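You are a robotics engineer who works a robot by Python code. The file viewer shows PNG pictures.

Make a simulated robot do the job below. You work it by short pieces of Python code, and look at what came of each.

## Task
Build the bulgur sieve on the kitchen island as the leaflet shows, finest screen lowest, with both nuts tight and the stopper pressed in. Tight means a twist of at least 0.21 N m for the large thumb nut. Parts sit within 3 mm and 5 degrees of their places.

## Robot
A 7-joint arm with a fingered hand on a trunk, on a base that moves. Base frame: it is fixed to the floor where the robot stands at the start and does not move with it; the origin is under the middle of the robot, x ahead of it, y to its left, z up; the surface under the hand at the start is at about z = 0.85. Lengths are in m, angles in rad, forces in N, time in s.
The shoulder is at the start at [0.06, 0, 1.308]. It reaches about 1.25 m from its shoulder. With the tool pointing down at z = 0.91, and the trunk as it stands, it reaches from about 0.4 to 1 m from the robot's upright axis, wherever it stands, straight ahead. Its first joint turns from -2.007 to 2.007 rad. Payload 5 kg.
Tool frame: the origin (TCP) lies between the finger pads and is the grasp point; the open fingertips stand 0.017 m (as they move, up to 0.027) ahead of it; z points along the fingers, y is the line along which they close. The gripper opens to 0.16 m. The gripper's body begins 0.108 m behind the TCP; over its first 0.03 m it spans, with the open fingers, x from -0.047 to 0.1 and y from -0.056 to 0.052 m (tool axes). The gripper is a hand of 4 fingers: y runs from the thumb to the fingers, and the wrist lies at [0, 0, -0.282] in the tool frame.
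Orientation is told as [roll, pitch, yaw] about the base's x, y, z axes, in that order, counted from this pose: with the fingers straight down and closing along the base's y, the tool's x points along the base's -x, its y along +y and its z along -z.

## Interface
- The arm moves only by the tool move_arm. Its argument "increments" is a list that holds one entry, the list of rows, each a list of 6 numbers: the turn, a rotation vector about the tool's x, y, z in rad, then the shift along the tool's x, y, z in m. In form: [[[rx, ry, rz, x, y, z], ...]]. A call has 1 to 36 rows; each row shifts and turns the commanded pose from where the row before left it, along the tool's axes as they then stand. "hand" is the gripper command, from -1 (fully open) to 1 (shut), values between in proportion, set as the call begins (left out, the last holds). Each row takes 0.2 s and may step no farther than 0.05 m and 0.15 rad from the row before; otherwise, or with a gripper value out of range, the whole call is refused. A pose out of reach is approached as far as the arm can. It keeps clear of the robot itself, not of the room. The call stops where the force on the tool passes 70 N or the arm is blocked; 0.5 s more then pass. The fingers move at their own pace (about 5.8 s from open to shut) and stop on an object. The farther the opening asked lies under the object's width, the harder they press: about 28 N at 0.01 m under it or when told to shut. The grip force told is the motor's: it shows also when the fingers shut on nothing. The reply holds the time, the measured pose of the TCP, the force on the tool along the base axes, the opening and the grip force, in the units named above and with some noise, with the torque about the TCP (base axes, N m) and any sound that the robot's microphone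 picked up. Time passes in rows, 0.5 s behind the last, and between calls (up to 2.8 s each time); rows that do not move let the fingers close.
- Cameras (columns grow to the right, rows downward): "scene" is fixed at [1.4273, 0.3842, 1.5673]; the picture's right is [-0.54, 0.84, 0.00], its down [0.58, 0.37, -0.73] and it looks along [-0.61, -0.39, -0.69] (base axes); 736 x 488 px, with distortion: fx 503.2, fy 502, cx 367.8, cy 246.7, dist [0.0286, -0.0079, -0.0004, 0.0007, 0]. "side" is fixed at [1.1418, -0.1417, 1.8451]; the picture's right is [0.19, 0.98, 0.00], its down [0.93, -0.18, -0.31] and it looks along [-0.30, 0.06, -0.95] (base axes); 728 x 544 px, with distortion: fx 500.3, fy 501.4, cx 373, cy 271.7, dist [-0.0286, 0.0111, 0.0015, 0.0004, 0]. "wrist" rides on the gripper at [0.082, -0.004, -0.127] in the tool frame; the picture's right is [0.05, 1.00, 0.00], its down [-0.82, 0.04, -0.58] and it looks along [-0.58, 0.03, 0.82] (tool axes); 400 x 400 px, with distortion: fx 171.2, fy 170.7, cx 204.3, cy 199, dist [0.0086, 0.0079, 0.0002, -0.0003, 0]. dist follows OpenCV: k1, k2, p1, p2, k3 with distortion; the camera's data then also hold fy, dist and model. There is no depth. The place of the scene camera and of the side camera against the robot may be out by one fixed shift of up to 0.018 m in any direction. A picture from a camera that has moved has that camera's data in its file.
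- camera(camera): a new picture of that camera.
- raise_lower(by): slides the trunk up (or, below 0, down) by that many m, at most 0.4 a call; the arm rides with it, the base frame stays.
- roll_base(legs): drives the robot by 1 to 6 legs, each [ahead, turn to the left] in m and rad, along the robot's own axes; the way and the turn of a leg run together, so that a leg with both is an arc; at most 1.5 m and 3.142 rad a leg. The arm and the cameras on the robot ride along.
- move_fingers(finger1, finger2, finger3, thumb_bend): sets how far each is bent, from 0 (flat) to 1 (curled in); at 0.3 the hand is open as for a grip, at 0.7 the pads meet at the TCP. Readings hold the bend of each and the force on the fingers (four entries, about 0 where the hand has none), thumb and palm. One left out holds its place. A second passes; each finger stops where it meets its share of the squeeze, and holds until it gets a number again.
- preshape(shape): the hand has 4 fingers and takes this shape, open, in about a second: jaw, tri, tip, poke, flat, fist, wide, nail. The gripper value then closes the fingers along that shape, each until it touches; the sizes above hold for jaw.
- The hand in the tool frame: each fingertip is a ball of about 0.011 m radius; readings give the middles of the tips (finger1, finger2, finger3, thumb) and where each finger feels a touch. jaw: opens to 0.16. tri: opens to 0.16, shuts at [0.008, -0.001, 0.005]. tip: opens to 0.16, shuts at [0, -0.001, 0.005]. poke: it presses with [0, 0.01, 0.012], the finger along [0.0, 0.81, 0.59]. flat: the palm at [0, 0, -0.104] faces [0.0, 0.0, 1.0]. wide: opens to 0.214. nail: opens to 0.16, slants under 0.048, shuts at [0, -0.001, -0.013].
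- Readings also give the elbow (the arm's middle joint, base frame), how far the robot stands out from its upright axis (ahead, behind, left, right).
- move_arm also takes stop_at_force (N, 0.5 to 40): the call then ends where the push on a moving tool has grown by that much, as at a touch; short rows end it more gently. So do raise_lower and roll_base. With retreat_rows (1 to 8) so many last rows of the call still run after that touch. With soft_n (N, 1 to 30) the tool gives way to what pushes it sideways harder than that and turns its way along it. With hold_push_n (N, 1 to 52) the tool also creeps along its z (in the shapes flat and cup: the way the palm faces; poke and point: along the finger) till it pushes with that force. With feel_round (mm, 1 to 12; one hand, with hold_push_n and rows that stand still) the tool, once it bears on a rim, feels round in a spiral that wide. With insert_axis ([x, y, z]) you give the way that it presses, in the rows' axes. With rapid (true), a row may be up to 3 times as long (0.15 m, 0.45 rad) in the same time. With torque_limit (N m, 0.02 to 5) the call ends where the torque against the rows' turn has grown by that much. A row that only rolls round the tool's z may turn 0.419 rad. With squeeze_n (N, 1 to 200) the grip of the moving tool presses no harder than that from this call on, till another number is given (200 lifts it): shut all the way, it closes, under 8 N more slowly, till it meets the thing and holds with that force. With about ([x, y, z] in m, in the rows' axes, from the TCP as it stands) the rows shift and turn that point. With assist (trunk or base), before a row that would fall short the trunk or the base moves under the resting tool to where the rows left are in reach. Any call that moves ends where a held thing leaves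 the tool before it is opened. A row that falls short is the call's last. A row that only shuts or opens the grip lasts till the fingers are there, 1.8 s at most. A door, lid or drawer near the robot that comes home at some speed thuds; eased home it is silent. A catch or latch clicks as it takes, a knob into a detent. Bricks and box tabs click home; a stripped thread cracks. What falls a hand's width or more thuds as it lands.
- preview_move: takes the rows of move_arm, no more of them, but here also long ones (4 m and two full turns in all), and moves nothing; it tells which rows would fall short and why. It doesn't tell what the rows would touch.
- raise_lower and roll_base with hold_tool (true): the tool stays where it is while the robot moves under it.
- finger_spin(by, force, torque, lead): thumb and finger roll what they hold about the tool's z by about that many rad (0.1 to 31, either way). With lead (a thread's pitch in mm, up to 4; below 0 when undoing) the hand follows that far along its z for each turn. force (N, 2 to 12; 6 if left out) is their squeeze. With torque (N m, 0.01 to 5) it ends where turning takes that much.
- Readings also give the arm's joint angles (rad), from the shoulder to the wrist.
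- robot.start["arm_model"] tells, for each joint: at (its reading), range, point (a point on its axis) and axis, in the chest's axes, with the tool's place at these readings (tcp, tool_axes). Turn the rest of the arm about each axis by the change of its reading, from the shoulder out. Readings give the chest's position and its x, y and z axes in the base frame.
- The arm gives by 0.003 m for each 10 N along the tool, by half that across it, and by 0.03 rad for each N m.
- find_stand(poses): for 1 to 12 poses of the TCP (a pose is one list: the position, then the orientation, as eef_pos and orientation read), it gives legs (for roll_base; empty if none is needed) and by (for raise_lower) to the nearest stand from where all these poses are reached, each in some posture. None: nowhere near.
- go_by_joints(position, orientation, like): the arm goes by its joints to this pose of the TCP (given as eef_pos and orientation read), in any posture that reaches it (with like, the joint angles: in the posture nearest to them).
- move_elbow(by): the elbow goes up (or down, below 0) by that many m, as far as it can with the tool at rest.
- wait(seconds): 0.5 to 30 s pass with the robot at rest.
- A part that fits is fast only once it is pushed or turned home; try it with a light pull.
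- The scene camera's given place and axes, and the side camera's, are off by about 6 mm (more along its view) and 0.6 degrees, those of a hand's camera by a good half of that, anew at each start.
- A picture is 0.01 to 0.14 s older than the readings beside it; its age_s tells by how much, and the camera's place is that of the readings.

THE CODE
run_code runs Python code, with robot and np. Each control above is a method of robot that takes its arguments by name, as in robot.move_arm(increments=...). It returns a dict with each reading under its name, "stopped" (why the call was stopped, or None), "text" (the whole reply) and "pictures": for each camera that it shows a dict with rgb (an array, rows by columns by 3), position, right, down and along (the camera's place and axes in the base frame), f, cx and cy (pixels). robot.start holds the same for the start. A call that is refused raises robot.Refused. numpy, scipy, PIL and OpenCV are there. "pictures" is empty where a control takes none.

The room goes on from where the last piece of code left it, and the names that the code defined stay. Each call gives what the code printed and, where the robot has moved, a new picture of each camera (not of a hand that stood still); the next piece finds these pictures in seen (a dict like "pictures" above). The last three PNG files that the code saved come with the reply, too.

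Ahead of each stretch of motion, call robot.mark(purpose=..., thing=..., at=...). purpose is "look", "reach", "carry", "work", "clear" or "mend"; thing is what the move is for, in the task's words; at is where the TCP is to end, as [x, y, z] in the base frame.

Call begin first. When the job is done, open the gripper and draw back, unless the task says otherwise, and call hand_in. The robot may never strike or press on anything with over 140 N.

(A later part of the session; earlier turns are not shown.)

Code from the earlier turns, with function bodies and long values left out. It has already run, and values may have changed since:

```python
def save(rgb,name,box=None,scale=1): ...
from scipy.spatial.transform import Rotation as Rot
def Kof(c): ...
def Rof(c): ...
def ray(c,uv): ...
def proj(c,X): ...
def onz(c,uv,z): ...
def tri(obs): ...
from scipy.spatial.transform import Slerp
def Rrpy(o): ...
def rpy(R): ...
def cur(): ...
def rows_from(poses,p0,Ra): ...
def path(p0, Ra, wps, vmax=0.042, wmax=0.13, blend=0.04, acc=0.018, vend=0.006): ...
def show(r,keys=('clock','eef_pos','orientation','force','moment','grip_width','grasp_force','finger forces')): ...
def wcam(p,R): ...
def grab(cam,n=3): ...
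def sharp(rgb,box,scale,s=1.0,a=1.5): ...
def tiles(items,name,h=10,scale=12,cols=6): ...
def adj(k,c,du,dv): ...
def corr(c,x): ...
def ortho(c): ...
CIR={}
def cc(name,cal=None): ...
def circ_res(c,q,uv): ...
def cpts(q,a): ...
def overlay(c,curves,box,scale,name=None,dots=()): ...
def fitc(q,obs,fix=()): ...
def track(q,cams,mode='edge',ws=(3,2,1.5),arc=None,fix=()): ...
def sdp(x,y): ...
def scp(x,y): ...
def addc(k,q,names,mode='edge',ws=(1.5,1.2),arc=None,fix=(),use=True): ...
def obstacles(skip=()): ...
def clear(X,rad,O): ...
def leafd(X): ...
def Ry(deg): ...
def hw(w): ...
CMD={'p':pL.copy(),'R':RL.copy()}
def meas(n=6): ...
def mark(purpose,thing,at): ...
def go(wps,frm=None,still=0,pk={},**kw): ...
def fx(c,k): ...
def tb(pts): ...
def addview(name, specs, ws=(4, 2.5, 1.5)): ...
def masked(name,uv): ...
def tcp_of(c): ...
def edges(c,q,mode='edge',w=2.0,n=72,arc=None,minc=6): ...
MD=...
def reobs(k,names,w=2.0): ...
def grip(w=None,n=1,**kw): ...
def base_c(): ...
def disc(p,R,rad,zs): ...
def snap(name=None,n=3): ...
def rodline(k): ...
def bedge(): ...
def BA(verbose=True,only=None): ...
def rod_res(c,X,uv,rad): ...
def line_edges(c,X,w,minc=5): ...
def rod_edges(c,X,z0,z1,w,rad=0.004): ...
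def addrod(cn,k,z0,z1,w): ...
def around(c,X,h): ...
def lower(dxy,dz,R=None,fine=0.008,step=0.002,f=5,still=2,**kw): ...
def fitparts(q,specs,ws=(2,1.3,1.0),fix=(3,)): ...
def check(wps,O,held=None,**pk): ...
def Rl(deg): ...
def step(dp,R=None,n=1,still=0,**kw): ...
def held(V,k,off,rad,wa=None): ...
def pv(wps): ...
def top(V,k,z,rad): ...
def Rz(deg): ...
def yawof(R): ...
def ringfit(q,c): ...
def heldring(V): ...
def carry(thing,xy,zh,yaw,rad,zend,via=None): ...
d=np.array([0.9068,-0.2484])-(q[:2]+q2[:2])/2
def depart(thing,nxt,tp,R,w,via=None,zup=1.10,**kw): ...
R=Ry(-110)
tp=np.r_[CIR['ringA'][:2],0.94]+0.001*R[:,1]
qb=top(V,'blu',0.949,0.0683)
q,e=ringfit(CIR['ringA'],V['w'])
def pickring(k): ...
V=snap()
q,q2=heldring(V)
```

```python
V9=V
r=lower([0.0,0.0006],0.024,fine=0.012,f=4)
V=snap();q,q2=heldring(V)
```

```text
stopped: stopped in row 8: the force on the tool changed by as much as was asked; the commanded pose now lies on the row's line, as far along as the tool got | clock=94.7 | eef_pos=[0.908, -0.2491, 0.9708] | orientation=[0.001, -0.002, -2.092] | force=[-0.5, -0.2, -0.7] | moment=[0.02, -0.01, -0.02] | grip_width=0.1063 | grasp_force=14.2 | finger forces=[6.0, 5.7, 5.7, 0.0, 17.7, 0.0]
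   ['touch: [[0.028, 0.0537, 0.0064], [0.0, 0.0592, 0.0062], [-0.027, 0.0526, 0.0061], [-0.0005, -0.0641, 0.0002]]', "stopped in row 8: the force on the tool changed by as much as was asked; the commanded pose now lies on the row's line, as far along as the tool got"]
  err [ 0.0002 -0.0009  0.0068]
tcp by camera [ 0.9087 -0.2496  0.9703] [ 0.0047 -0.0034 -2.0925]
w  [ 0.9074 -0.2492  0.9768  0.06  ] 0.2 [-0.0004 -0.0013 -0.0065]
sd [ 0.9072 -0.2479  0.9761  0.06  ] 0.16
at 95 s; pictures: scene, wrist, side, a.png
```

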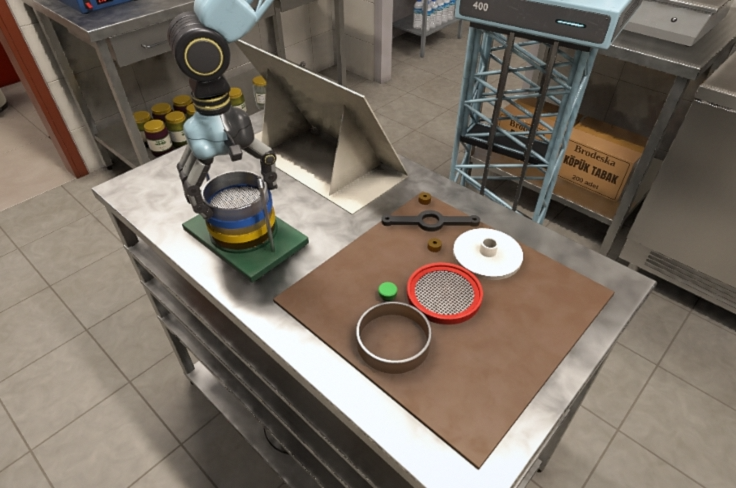

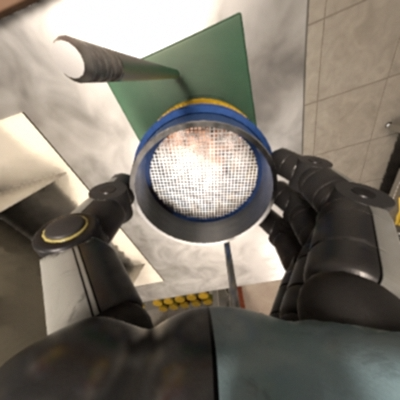

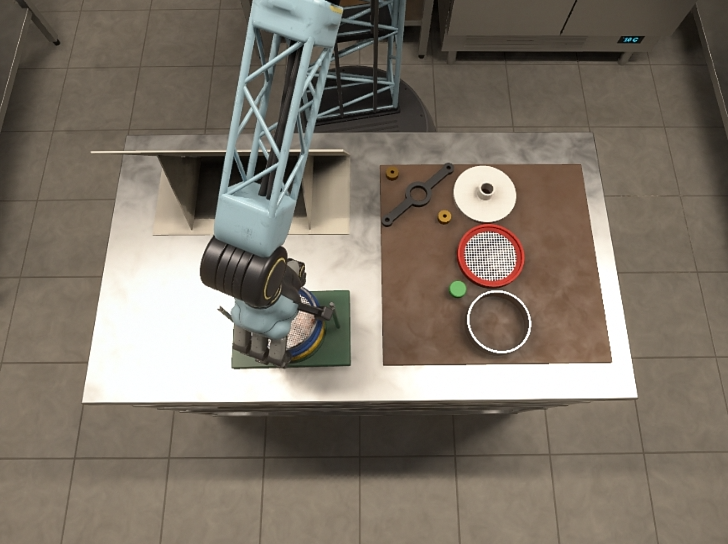

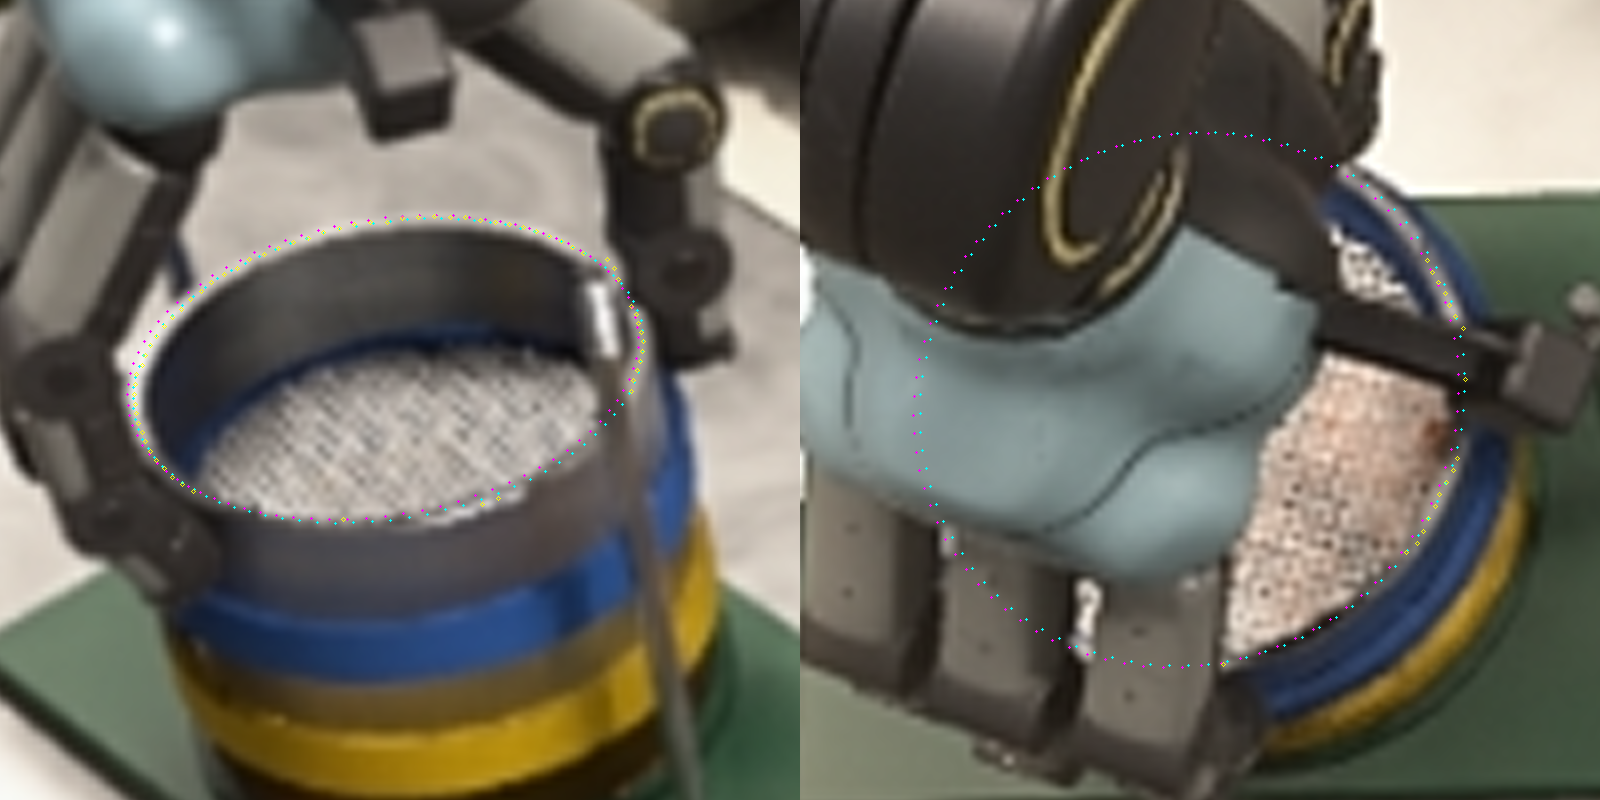

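```python
V10=V
R=Rl(-35);tp=np.r_[CIR['red'][:2],0.93]+0.001*R[:,1]
r=depart('spacer ring','red screen',tp,R,0.151)
V=snap()
qr=top(V,'ring',0.9755,0.06)
q,e,o=fitparts(CIR['red'],[(V['w'],MD['red'],(50,310))]);print(q,e,CIR['red'],V['R'].T@(q[:3]-V['p']))
```

```text
stopped: None | clock=96.4 | eef_pos=[0.9082, -0.2491, 0.9705] | orientation=[0.001, -0.002, -2.092] | force=[-0.7, 0.1, -0.2] | moment=[0.06, -0.02, -0.02] | grip_width=0.1496 | grasp_force=0.0 | finger forces=[0.0, 0.0, 0.0, 0.0, 0.0, 0.0]
  tips [[0.0303, 0.0856, 0.0063], [-0.0007, 0.0859, 0.0057], [-0.0298, 0.0857, 0.0059], [-0.0001, -0.0879, 0.0039]] [0.32, 0.32, 0.32, 0.33]
   ['mean force: [0.04, -0.08, -0.03]']
21 min clear [0.103  0.0446]
stopped: None | clock=101.0 | eef_pos=[0.8318, 0.177, 0.929] | orientation=[0.01, -0.004, -0.614] | force=[-0.1, 0.1, -0.6] | moment=[0.0, 0.01, -0.01] | grip_width=0.1498 | grasp_force=0.0 | finger forces=[0.0, 0.0, 0.0, 0.1, 0.1, 0.0]
  rows 21 err [ 0.0007  0.0009 -0.001 ] [-0.0031 -0.0027 -0.0031]
tcp by camera [0.8324 0.1754 0.9287] [ 0.0135 -0.0047 -0.6151]
stack top ring [ 0.9073 -0.2484  0.9754  0.06  ] 0.11 off [ 0.0002 -0.0003]
[0.831  0.175  0.8753 0.0683] 0.09 [0.8305 0.1753 0.8746 0.0683] [ 0.0011 -0.0018  0.0534]
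at 101 s; pictures: scene, wrist, side, b.png
```

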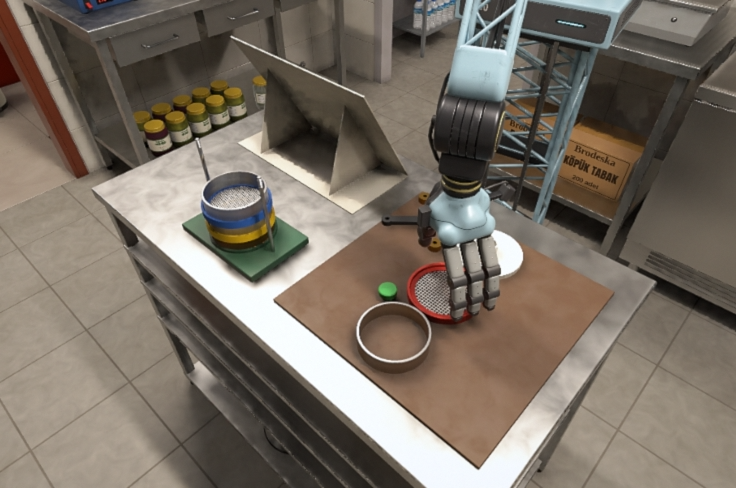

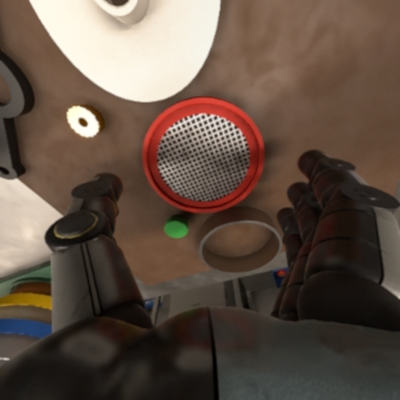

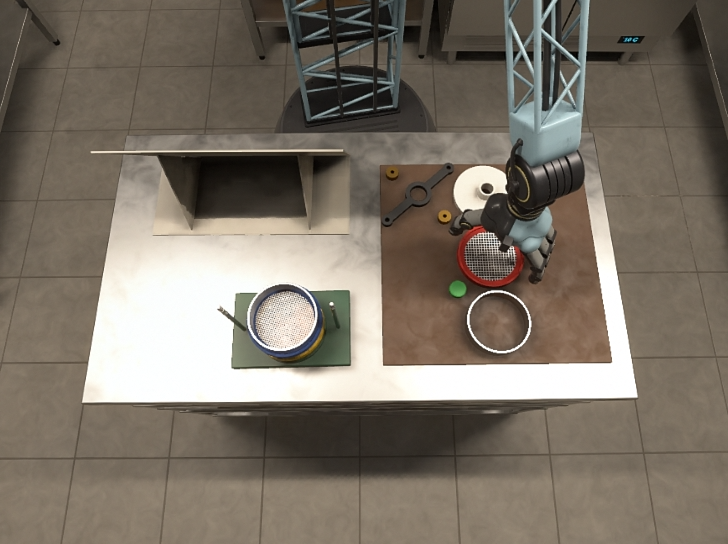

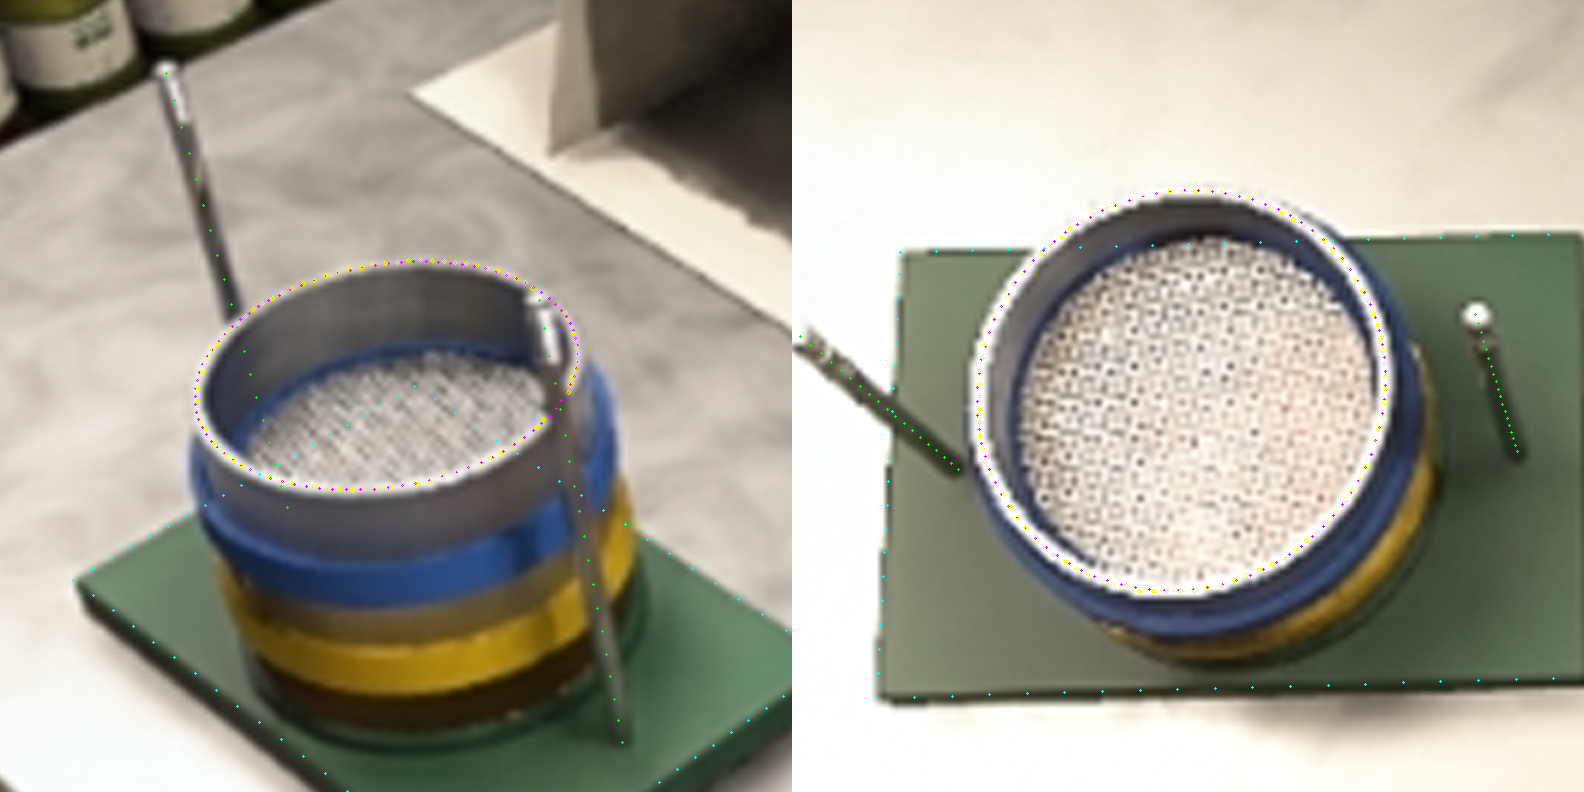

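```python
V11=V
tp=np.r_[CIR['red'][:2],0.879]+0.0002*R[:,1]*[1,1,0]
mark('reach','red screen',tp)
r=go([(tp,R)],pk=dict(vmax=0.016,acc=0.008,vend=0.002))
c=fx(ortho(grab('wrist',1)),'w');q,e,o=fitparts(CIR['red'],[(c,MD['red'],(50,310))]);print(q,e)
assert e<0.25 and np.linalg.norm(q[:2]-CIR['red'][:2])<0.004 and max(r['finger forces'])<4 and r['eef_pos'][2]<0.8795
r=grip(squeeze_n=14);assert min(r['finger forces'][:3])>1.5
r=carry('red screen',[0.9065,-0.2478],1.008,-75,.068,0.987,via=[0.885,-0.06,1.108])
V=snap();q,q2=held(V,'red',[0,-0.0005,0.002],0.0683,(50,310))
overlay(V['w'],[q,qr,np.vstack([rodline('rod1'),rodline('rod2')]),bedge()],(60,0,360,300),5,'b.png');
```

```text
stopped: None | clock=102.5 | eef_pos=[0.8303, 0.1764, 0.8785] | orientation=[0.012, -0.004, -0.614] | force=[-0.5, 0.3, 0.0] | moment=[-0.02, 0.01, 0.03] | grip_width=0.1498 | grasp_force=0.0 | finger forces=[0.0, 0.0, 0.0, 0.0, 0.0, 0.1]
  rows 6 err [-0.0003  0.0009 -0.0005] [-0.0015 -0.0038 -0.0031]
[0.8325 0.1752 0.8757 0.0683] 0.1
stopped: None | clock=104.6 | eef_pos=[0.8305, 0.1764, 0.8783] | orientation=[0.01, -0.004, -0.614] | force=[-0.2, -0.5, 0.0] | moment=[-0.04, -0.01, -0.04] | grip_width=0.1225 | grasp_force=14.4 | finger forces=[5.3, 4.7, 4.8, 0.0, 15.1, 0.0]
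  tips [[0.0301, 0.0685, 0.0059], [0.0003, 0.0744, 0.0074], [-0.0304, 0.0674, 0.0082], [-0.0002, -0.0789, 0.0047]] [0.41, 0.38, 0.42, 0.38]
   ['mean force: [-0.02, -0.03, 0.19]', 'touch: [[0.0275, 0.0604, 0.0063], [0.0004, 0.0646, 0.007], [-0.0281, 0.059, 0.0066], [0.0004, -0.0686, 0.0024]]']
21 min clear [0.117  0.0535 0.0189]
stopped: None | clock=109.1 | eef_pos=[0.9073, -0.2469, 1.0068] | orientation=[0.01, -0.006, -1.306] | force=[0.1, 0.2, -0.5] | moment=[0.01, 0.03, 0.02] | grip_width=0.121 | grasp_force=14.1 | finger forces=[5.4, 4.9, 5.2, 0.1, 15.6, 0.0]
  rows 21 err [-0.0004  0.0006 -0.0012] [-0.0061 -0.0006  0.003 ]
   ['touch: [[0.0283, 0.0604, 0.0062], [-0.0002, 0.0653, 0.0061], [-0.0277, 0.0589, 0.0066], [-0.0001, -0.0692, 0.0023]]']
tcp by camera [ 0.9076 -0.2475  1.0058] [ 0.0118 -0.0059 -1.3085]
w  [ 0.9067 -0.2476  1.0019  0.0683] 0.11 [ 0.0001 -0.0009  0.0038]
sd [ 0.9079 -0.2471  1.0028  0.0683] 0.18
at 109 s; pictures: scene, wrist, side, a.png, b.png
```

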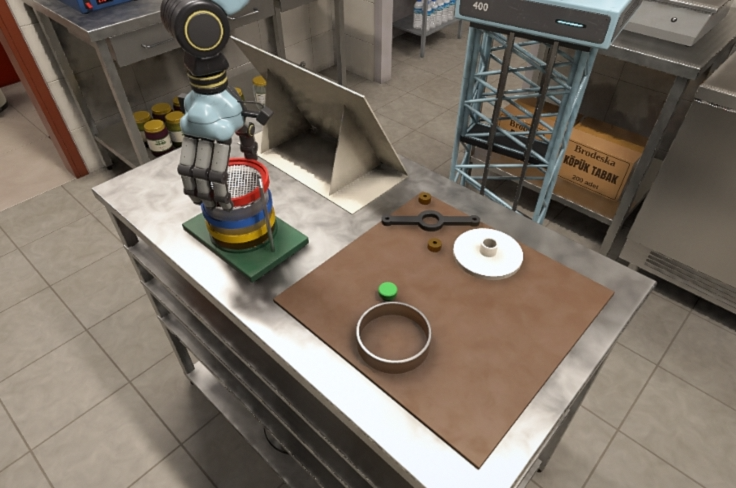

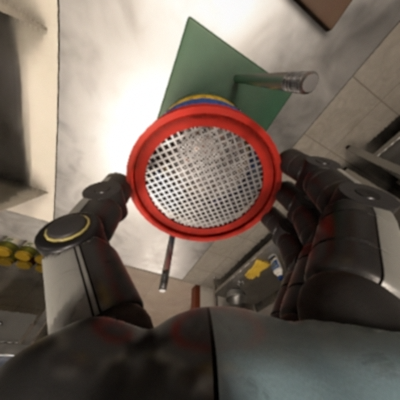

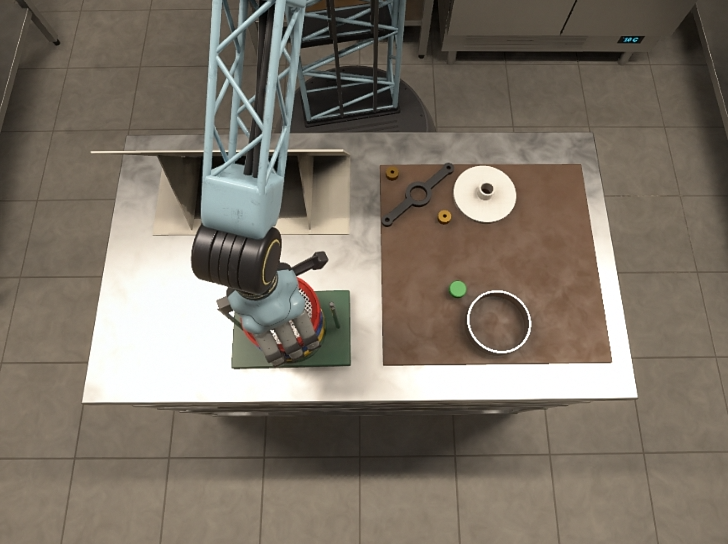

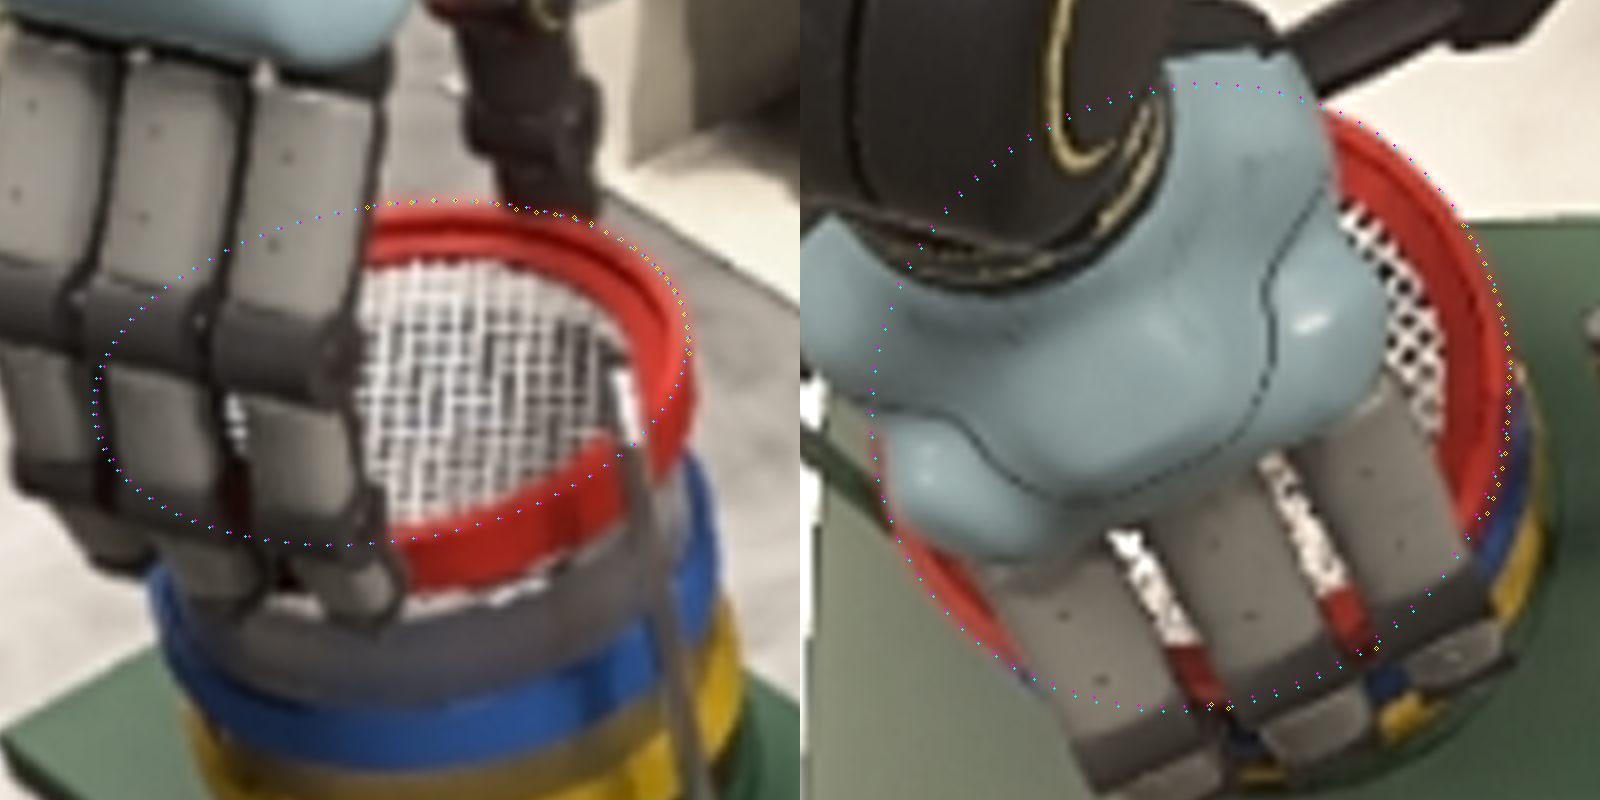

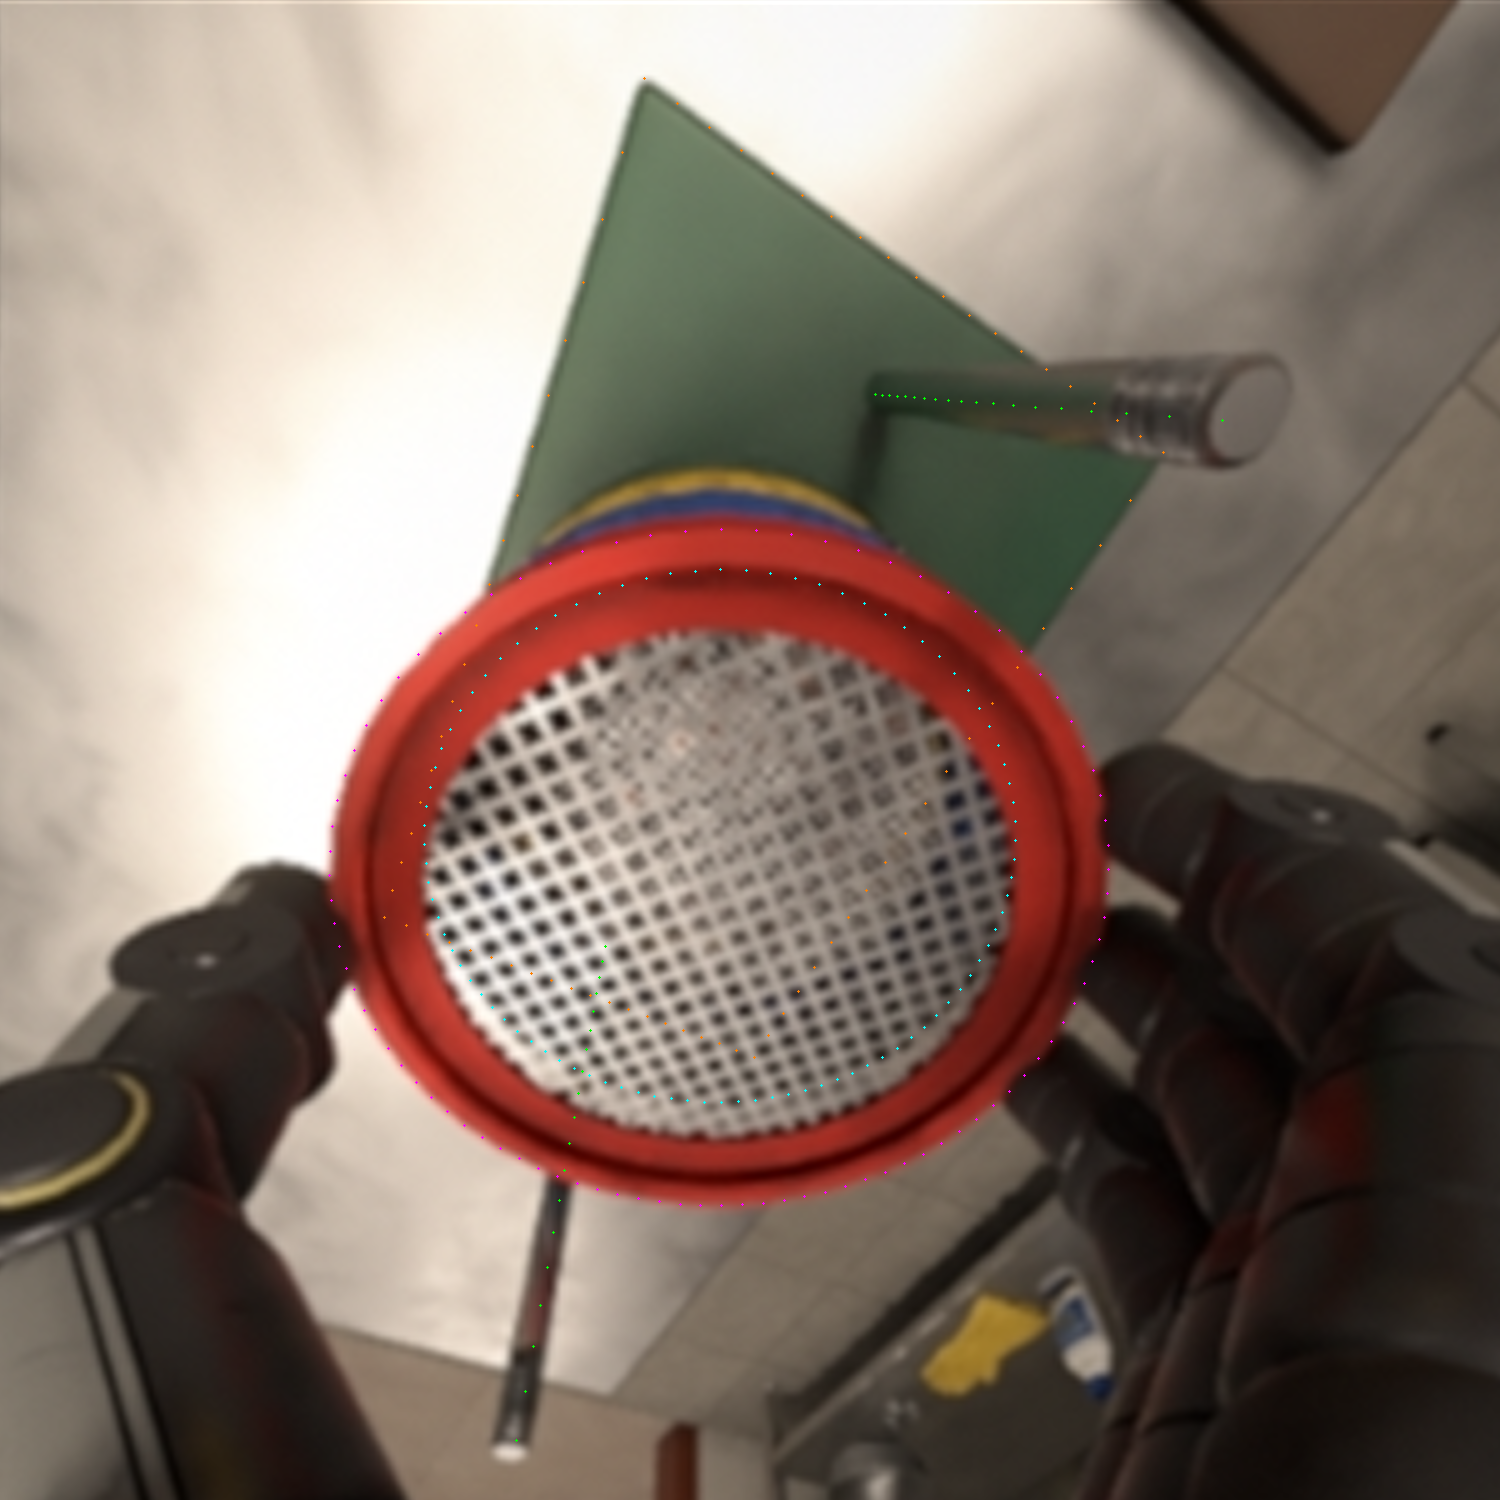

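```python
V12=V
r=lower([-0.0003,-0.0003],0.023,fine=0.012,f=4)
V=snap();q,q2=held(V,'red',[0,-0.0005,0.003],0.0683,(50,310))
```

```text
stopped: stopped in row 8: the force on the tool changed by as much as was asked; the commanded pose now lies on the row's line, as far along as the tool got | clock=111.2 | eef_pos=[0.9058, -0.2494, 0.9893] | orientation=[0.012, -0.006, -1.306] | force=[0.2, 0.0, 1.6] | moment=[0.0, -0.01, 0.0] | grip_width=0.1206 | grasp_force=13.5 | finger forces=[5.4, 4.8, 5.1, 0.1, 15.6, 0.1]
   ['touch: [[0.0277, 0.0599, 0.0056], [-0.0002, 0.0644, 0.0056], [-0.0273, 0.0586, 0.0056], [-0.0003, -0.0691, 0.0019]]', "stopped in row 8: the force on the tool changed by as much as was asked; the commanded pose now lies on the row's line, as far along as the tool got"]
  err [-0.0016 -0.0016  0.0043]
tcp by camera [ 0.9074 -0.2478  0.9901] [ 0.0125 -0.0068 -1.3071]
w  [ 0.9064 -0.2479  0.9865  0.0683] 0.12 [ 0.0002 -0.001   0.0036]
sd [ 0.9075 -0.2479  0.9865  0.0683] 0.19
at 111 s; pictures: scene, wrist, side, a.png
```

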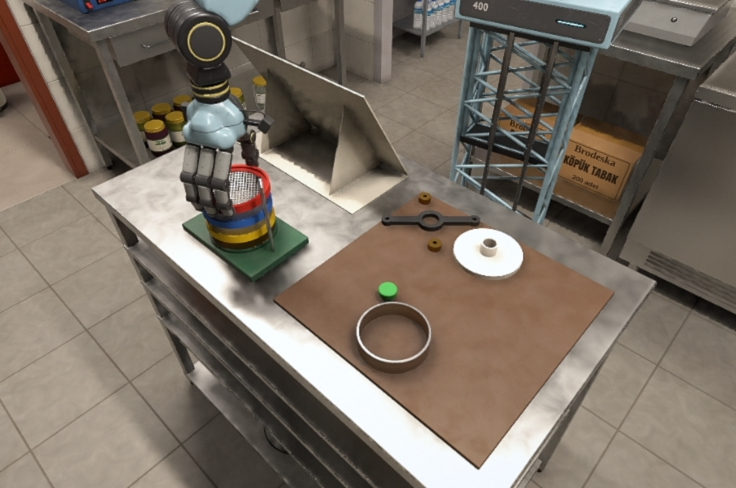

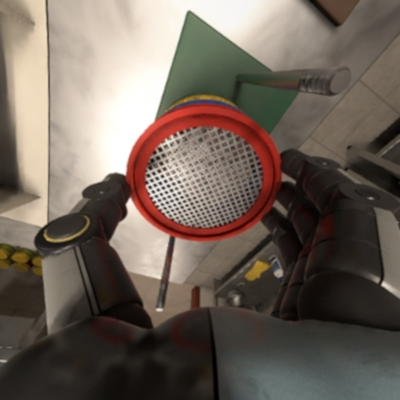

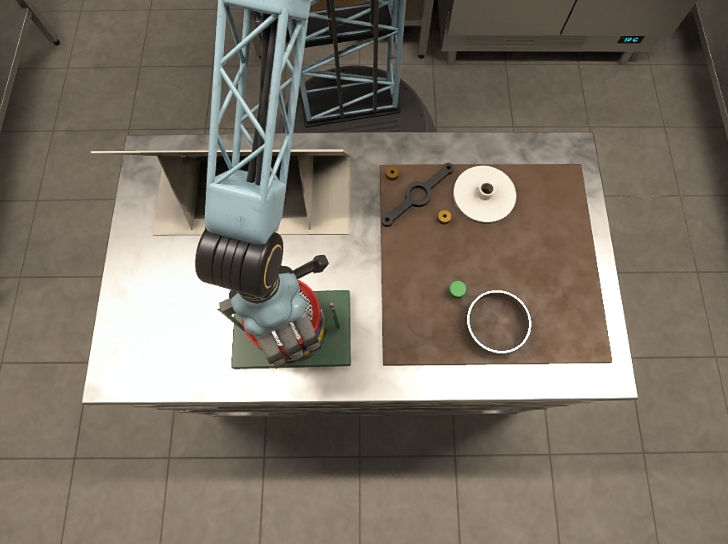

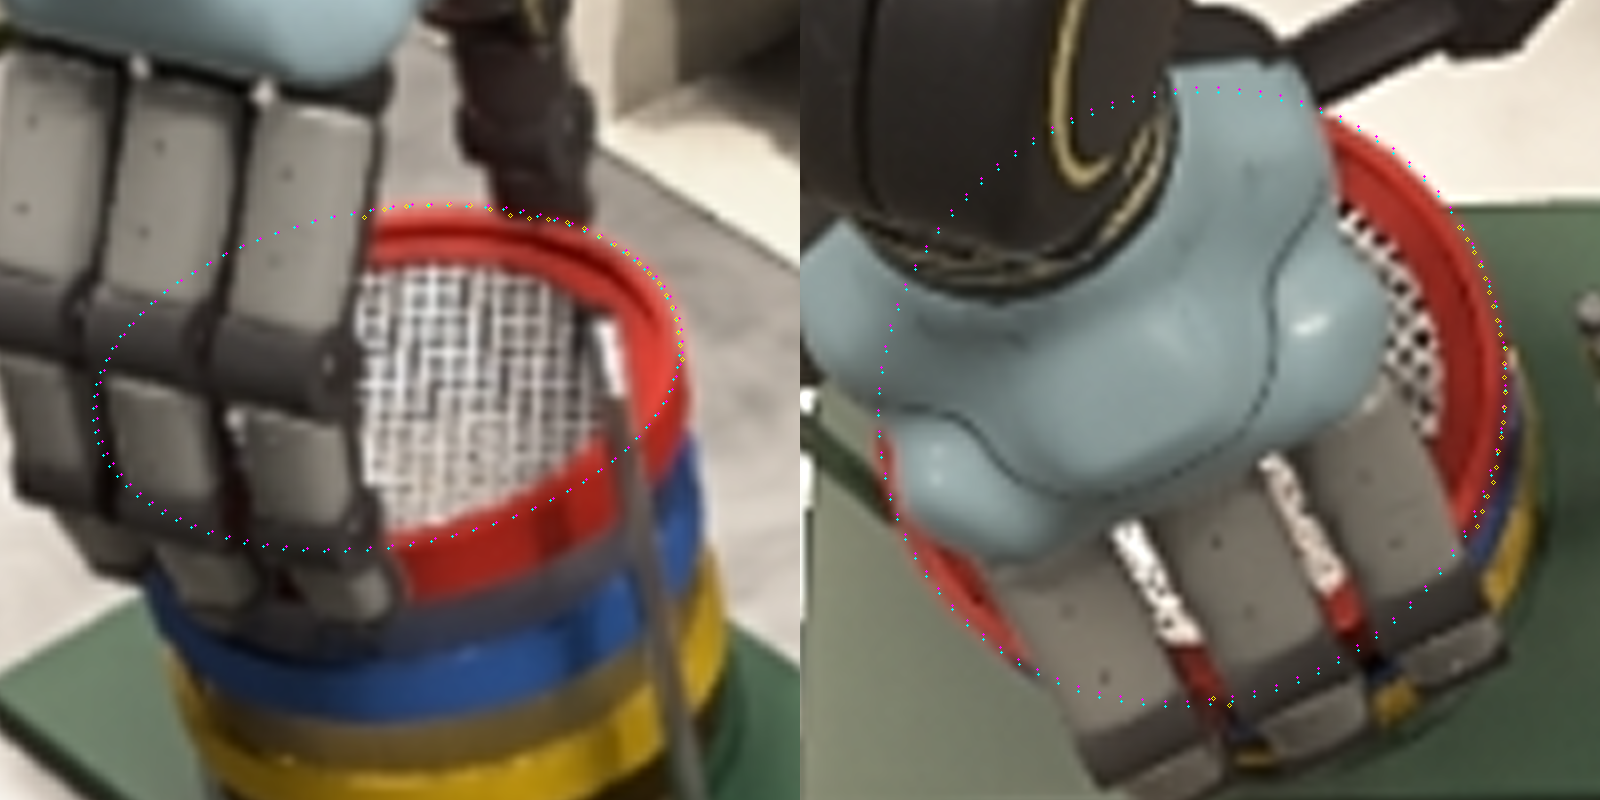

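```python
V13=V
R=Ry(-100);tp=np.r_[CIR['ringB'][:2],0.94]+0.001*R[:,1]
r=depart('red screen','spacer ring',tp,R,0.149)
V=snap()
qred=top(V,'red',0.9855,0.0683)
q,e=ringfit(CIR['ringB'],V['w']);print(q,e,CIR['ringB'],V['R'].T@(q[:3]-V['p']))
```

```text
stopped: None | clock=112.7 | eef_pos=[0.9058, -0.2494, 0.9891] | orientation=[0.012, -0.006, -1.306] | force=[1.0, 0.2, -0.9] | moment=[0.05, 0.0, 0.02] | grip_width=0.1489 | grasp_force=0.1 | finger forces=[0.1, 0.0, 0.0, 0.0, 0.0, 0.0]
  tips [[0.0294, 0.0858, 0.0063], [0.0001, 0.0844, 0.0063], [-0.0297, 0.085, 0.0057], [-0.0006, -0.0876, 0.0043]] [0.33, 0.33, 0.33, 0.33]
   ['mean force: [0.14, -0.03, 0.06]']
19 min clear [0.157  0.0495]
stopped: None | clock=116.9 | eef_pos=[0.9729, 0.1515, 0.9403] | orientation=[0.006, -0.001, -1.746] | force=[0.0, 0.3, 0.6] | moment=[0.01, 0.01, 0.0] | grip_width=0.1493 | grasp_force=0.0 | finger forces=[0.0, 0.0, 0.0, 0.0, 0.0, 0.1]
  rows 19 err [0.0012 0.0002 0.0003] [-0.002  -0.0057 -0.0007]
tcp by camera [0.9739 0.1512 0.939 ] [ 0.0071 -0.0006 -1.7429]
stack top red [ 0.906  -0.2489  0.9851  0.0683] 0.1 off [-0.0011 -0.0008]
[0.9709 0.1498 0.8884 0.06  ] 0.2 [0.9707 0.1515 0.8892 0.06  ] [-0.0019 -0.0032  0.0506]
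at 117 s; pictures: scene, wrist, side, b.png
```

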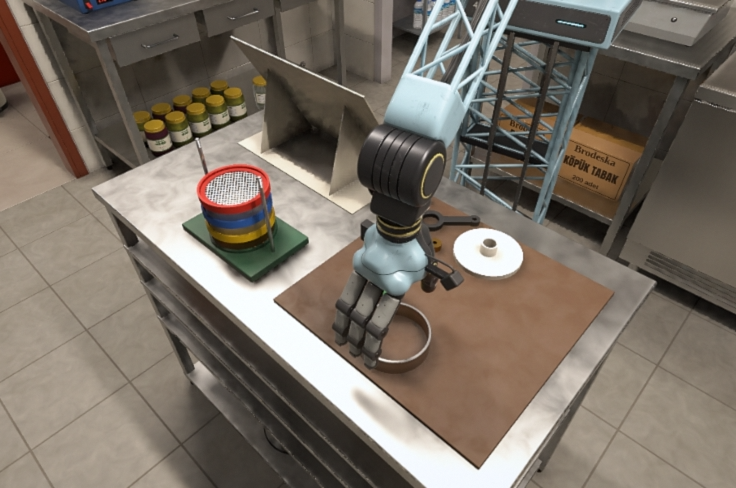

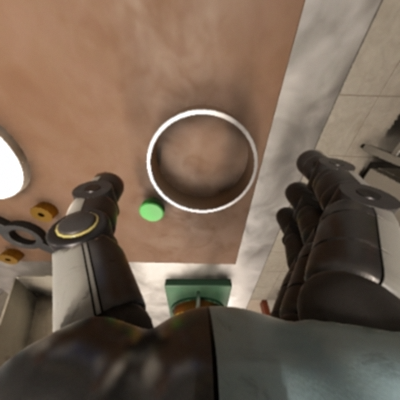

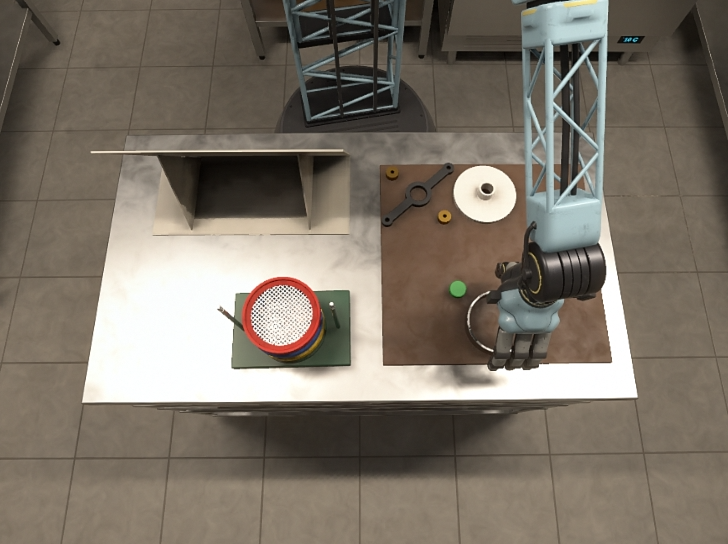

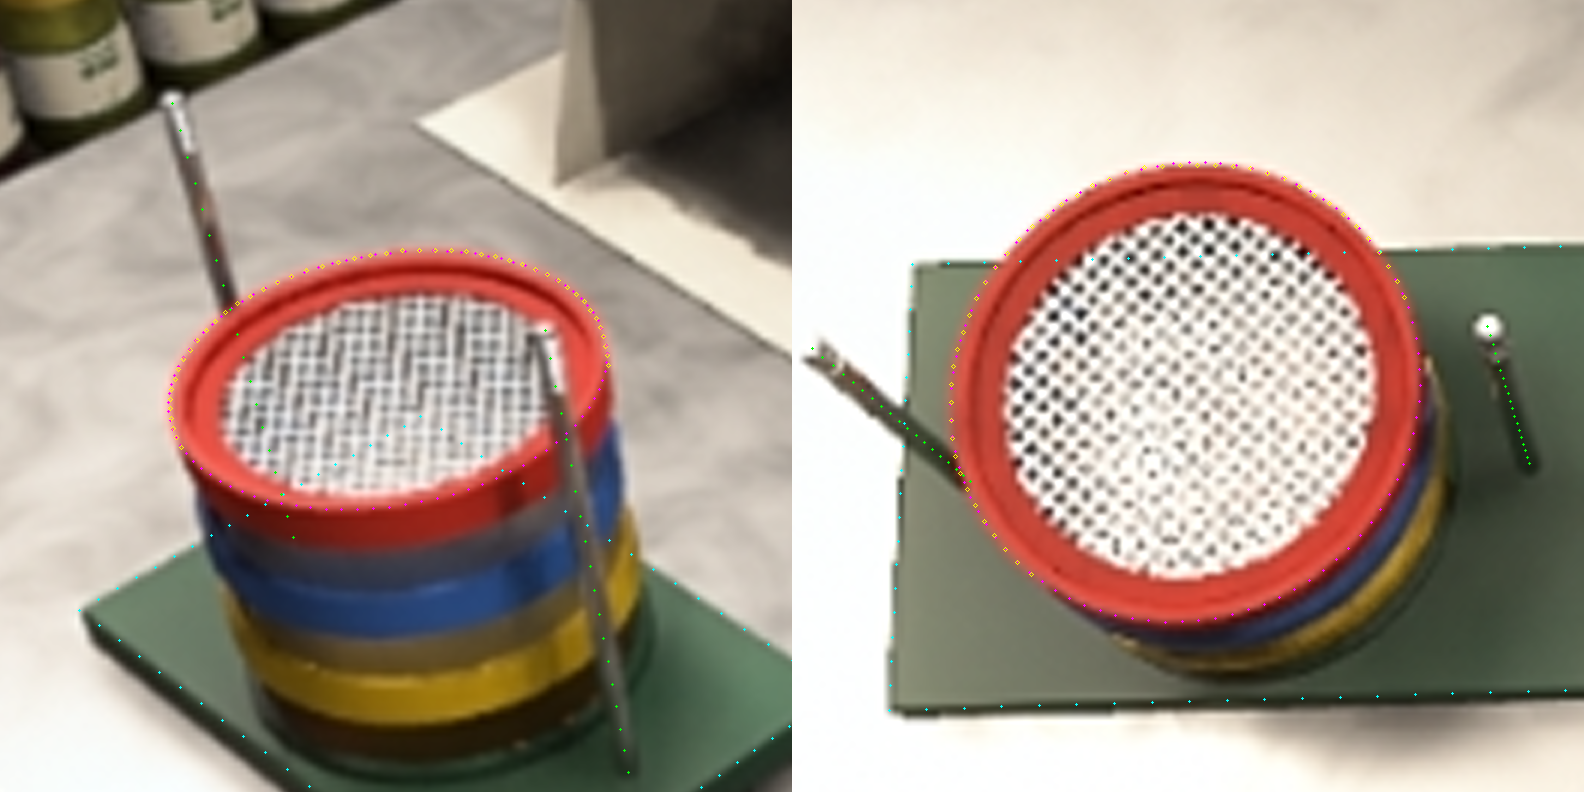

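```python
pickring('ringB')
r=carry('spacer ring',[0.9064,-0.2481],1.023,-110,.062,1.0055,via=[0.94,-0.06,1.11])
V=snap();q,q2=heldring(V)
overlay(V['w'],[q,qred,np.vstack([rodline('rod1'),rodline('rod2')]),bedge()],(40,0,340,300),5,'b.png');
```

```text
stopped: None | clock=118.2 | eef_pos=[0.9724, 0.1508, 0.8846] | orientation=[0.002, -0.002, -1.747] | force=[-1.3, -0.2, -0.5] | moment=[0.0, 0.01, 0.01] | grip_width=0.1493 | grasp_force=0.0 | finger forces=[0.0, 0.0, 0.1, 0.1, 0.0, 0.0]
  rows 5 err [ 0.0011 -0.0006  0.0001] [-0.0023 -0.0016 -0.0017]
[0.9722 0.1495 0.8907 0.06  ] 0.2
stopped: None | clock=120.9 | eef_pos=[0.9725, 0.151, 0.8844] | orientation=[0.004, -0.002, -1.747] | force=[0.5, 0.0, 0.2] | moment=[0.0, -0.05, -0.01] | grip_width=0.1077 | grasp_force=13.8 | finger forces=[5.0, 4.6, 4.7, 0.1, 14.2, 0.0]
  tips [[0.0295, 0.0604, 0.0064], [-0.0003, 0.0675, 0.0062], [-0.0302, 0.0615, 0.0064], [0.0004, -0.0743, 0.0044]] [0.45, 0.41, 0.45, 0.41]
   ['mean force: [0.21, 0.11, -0.06]', 'touch: [[0.0246, 0.0528, 0.0064], [-0.0012, 0.0594, 0.0059], [-0.0269, 0.0545, 0.0059], [-0.0018, -0.0639, 0.0007]]']
20 min clear [0.155  0.0721 0.0256]
stopped: None | clock=125.3 | eef_pos=[0.9067, -0.2513, 1.0227] | orientation=[0.0, 0.0, -1.924] | force=[0.3, 0.1, -2.3] | moment=[0.0, 0.0, 0.01] | grip_width=0.1073 | grasp_force=14.3 | finger forces=[5.2, 4.6, 4.6, 0.1, 14.5, 0.1]
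  rows 20 err [-0.0008 -0.0028 -0.0003] [ 0.      0.     -0.0041]
   ['touch: [[0.0281, 0.0524, 0.0063], [-0.0014, 0.0596, 0.0053], [-0.0272, 0.0533, 0.0063], [-0.0013, -0.0644, -0.0009]]']
tcp by camera [ 0.908  -0.2511  1.0219] [ 0.0021 -0.0014 -1.9229]
w  [ 0.9061 -0.2518  1.028   0.06  ] 0.18 [-0.0013 -0.0015 -0.0061]
sd [ 0.9062 -0.2507  1.0287  0.06  ] 0.16
at 125 s; pictures: scene, wrist, side, a.png, b.png
```

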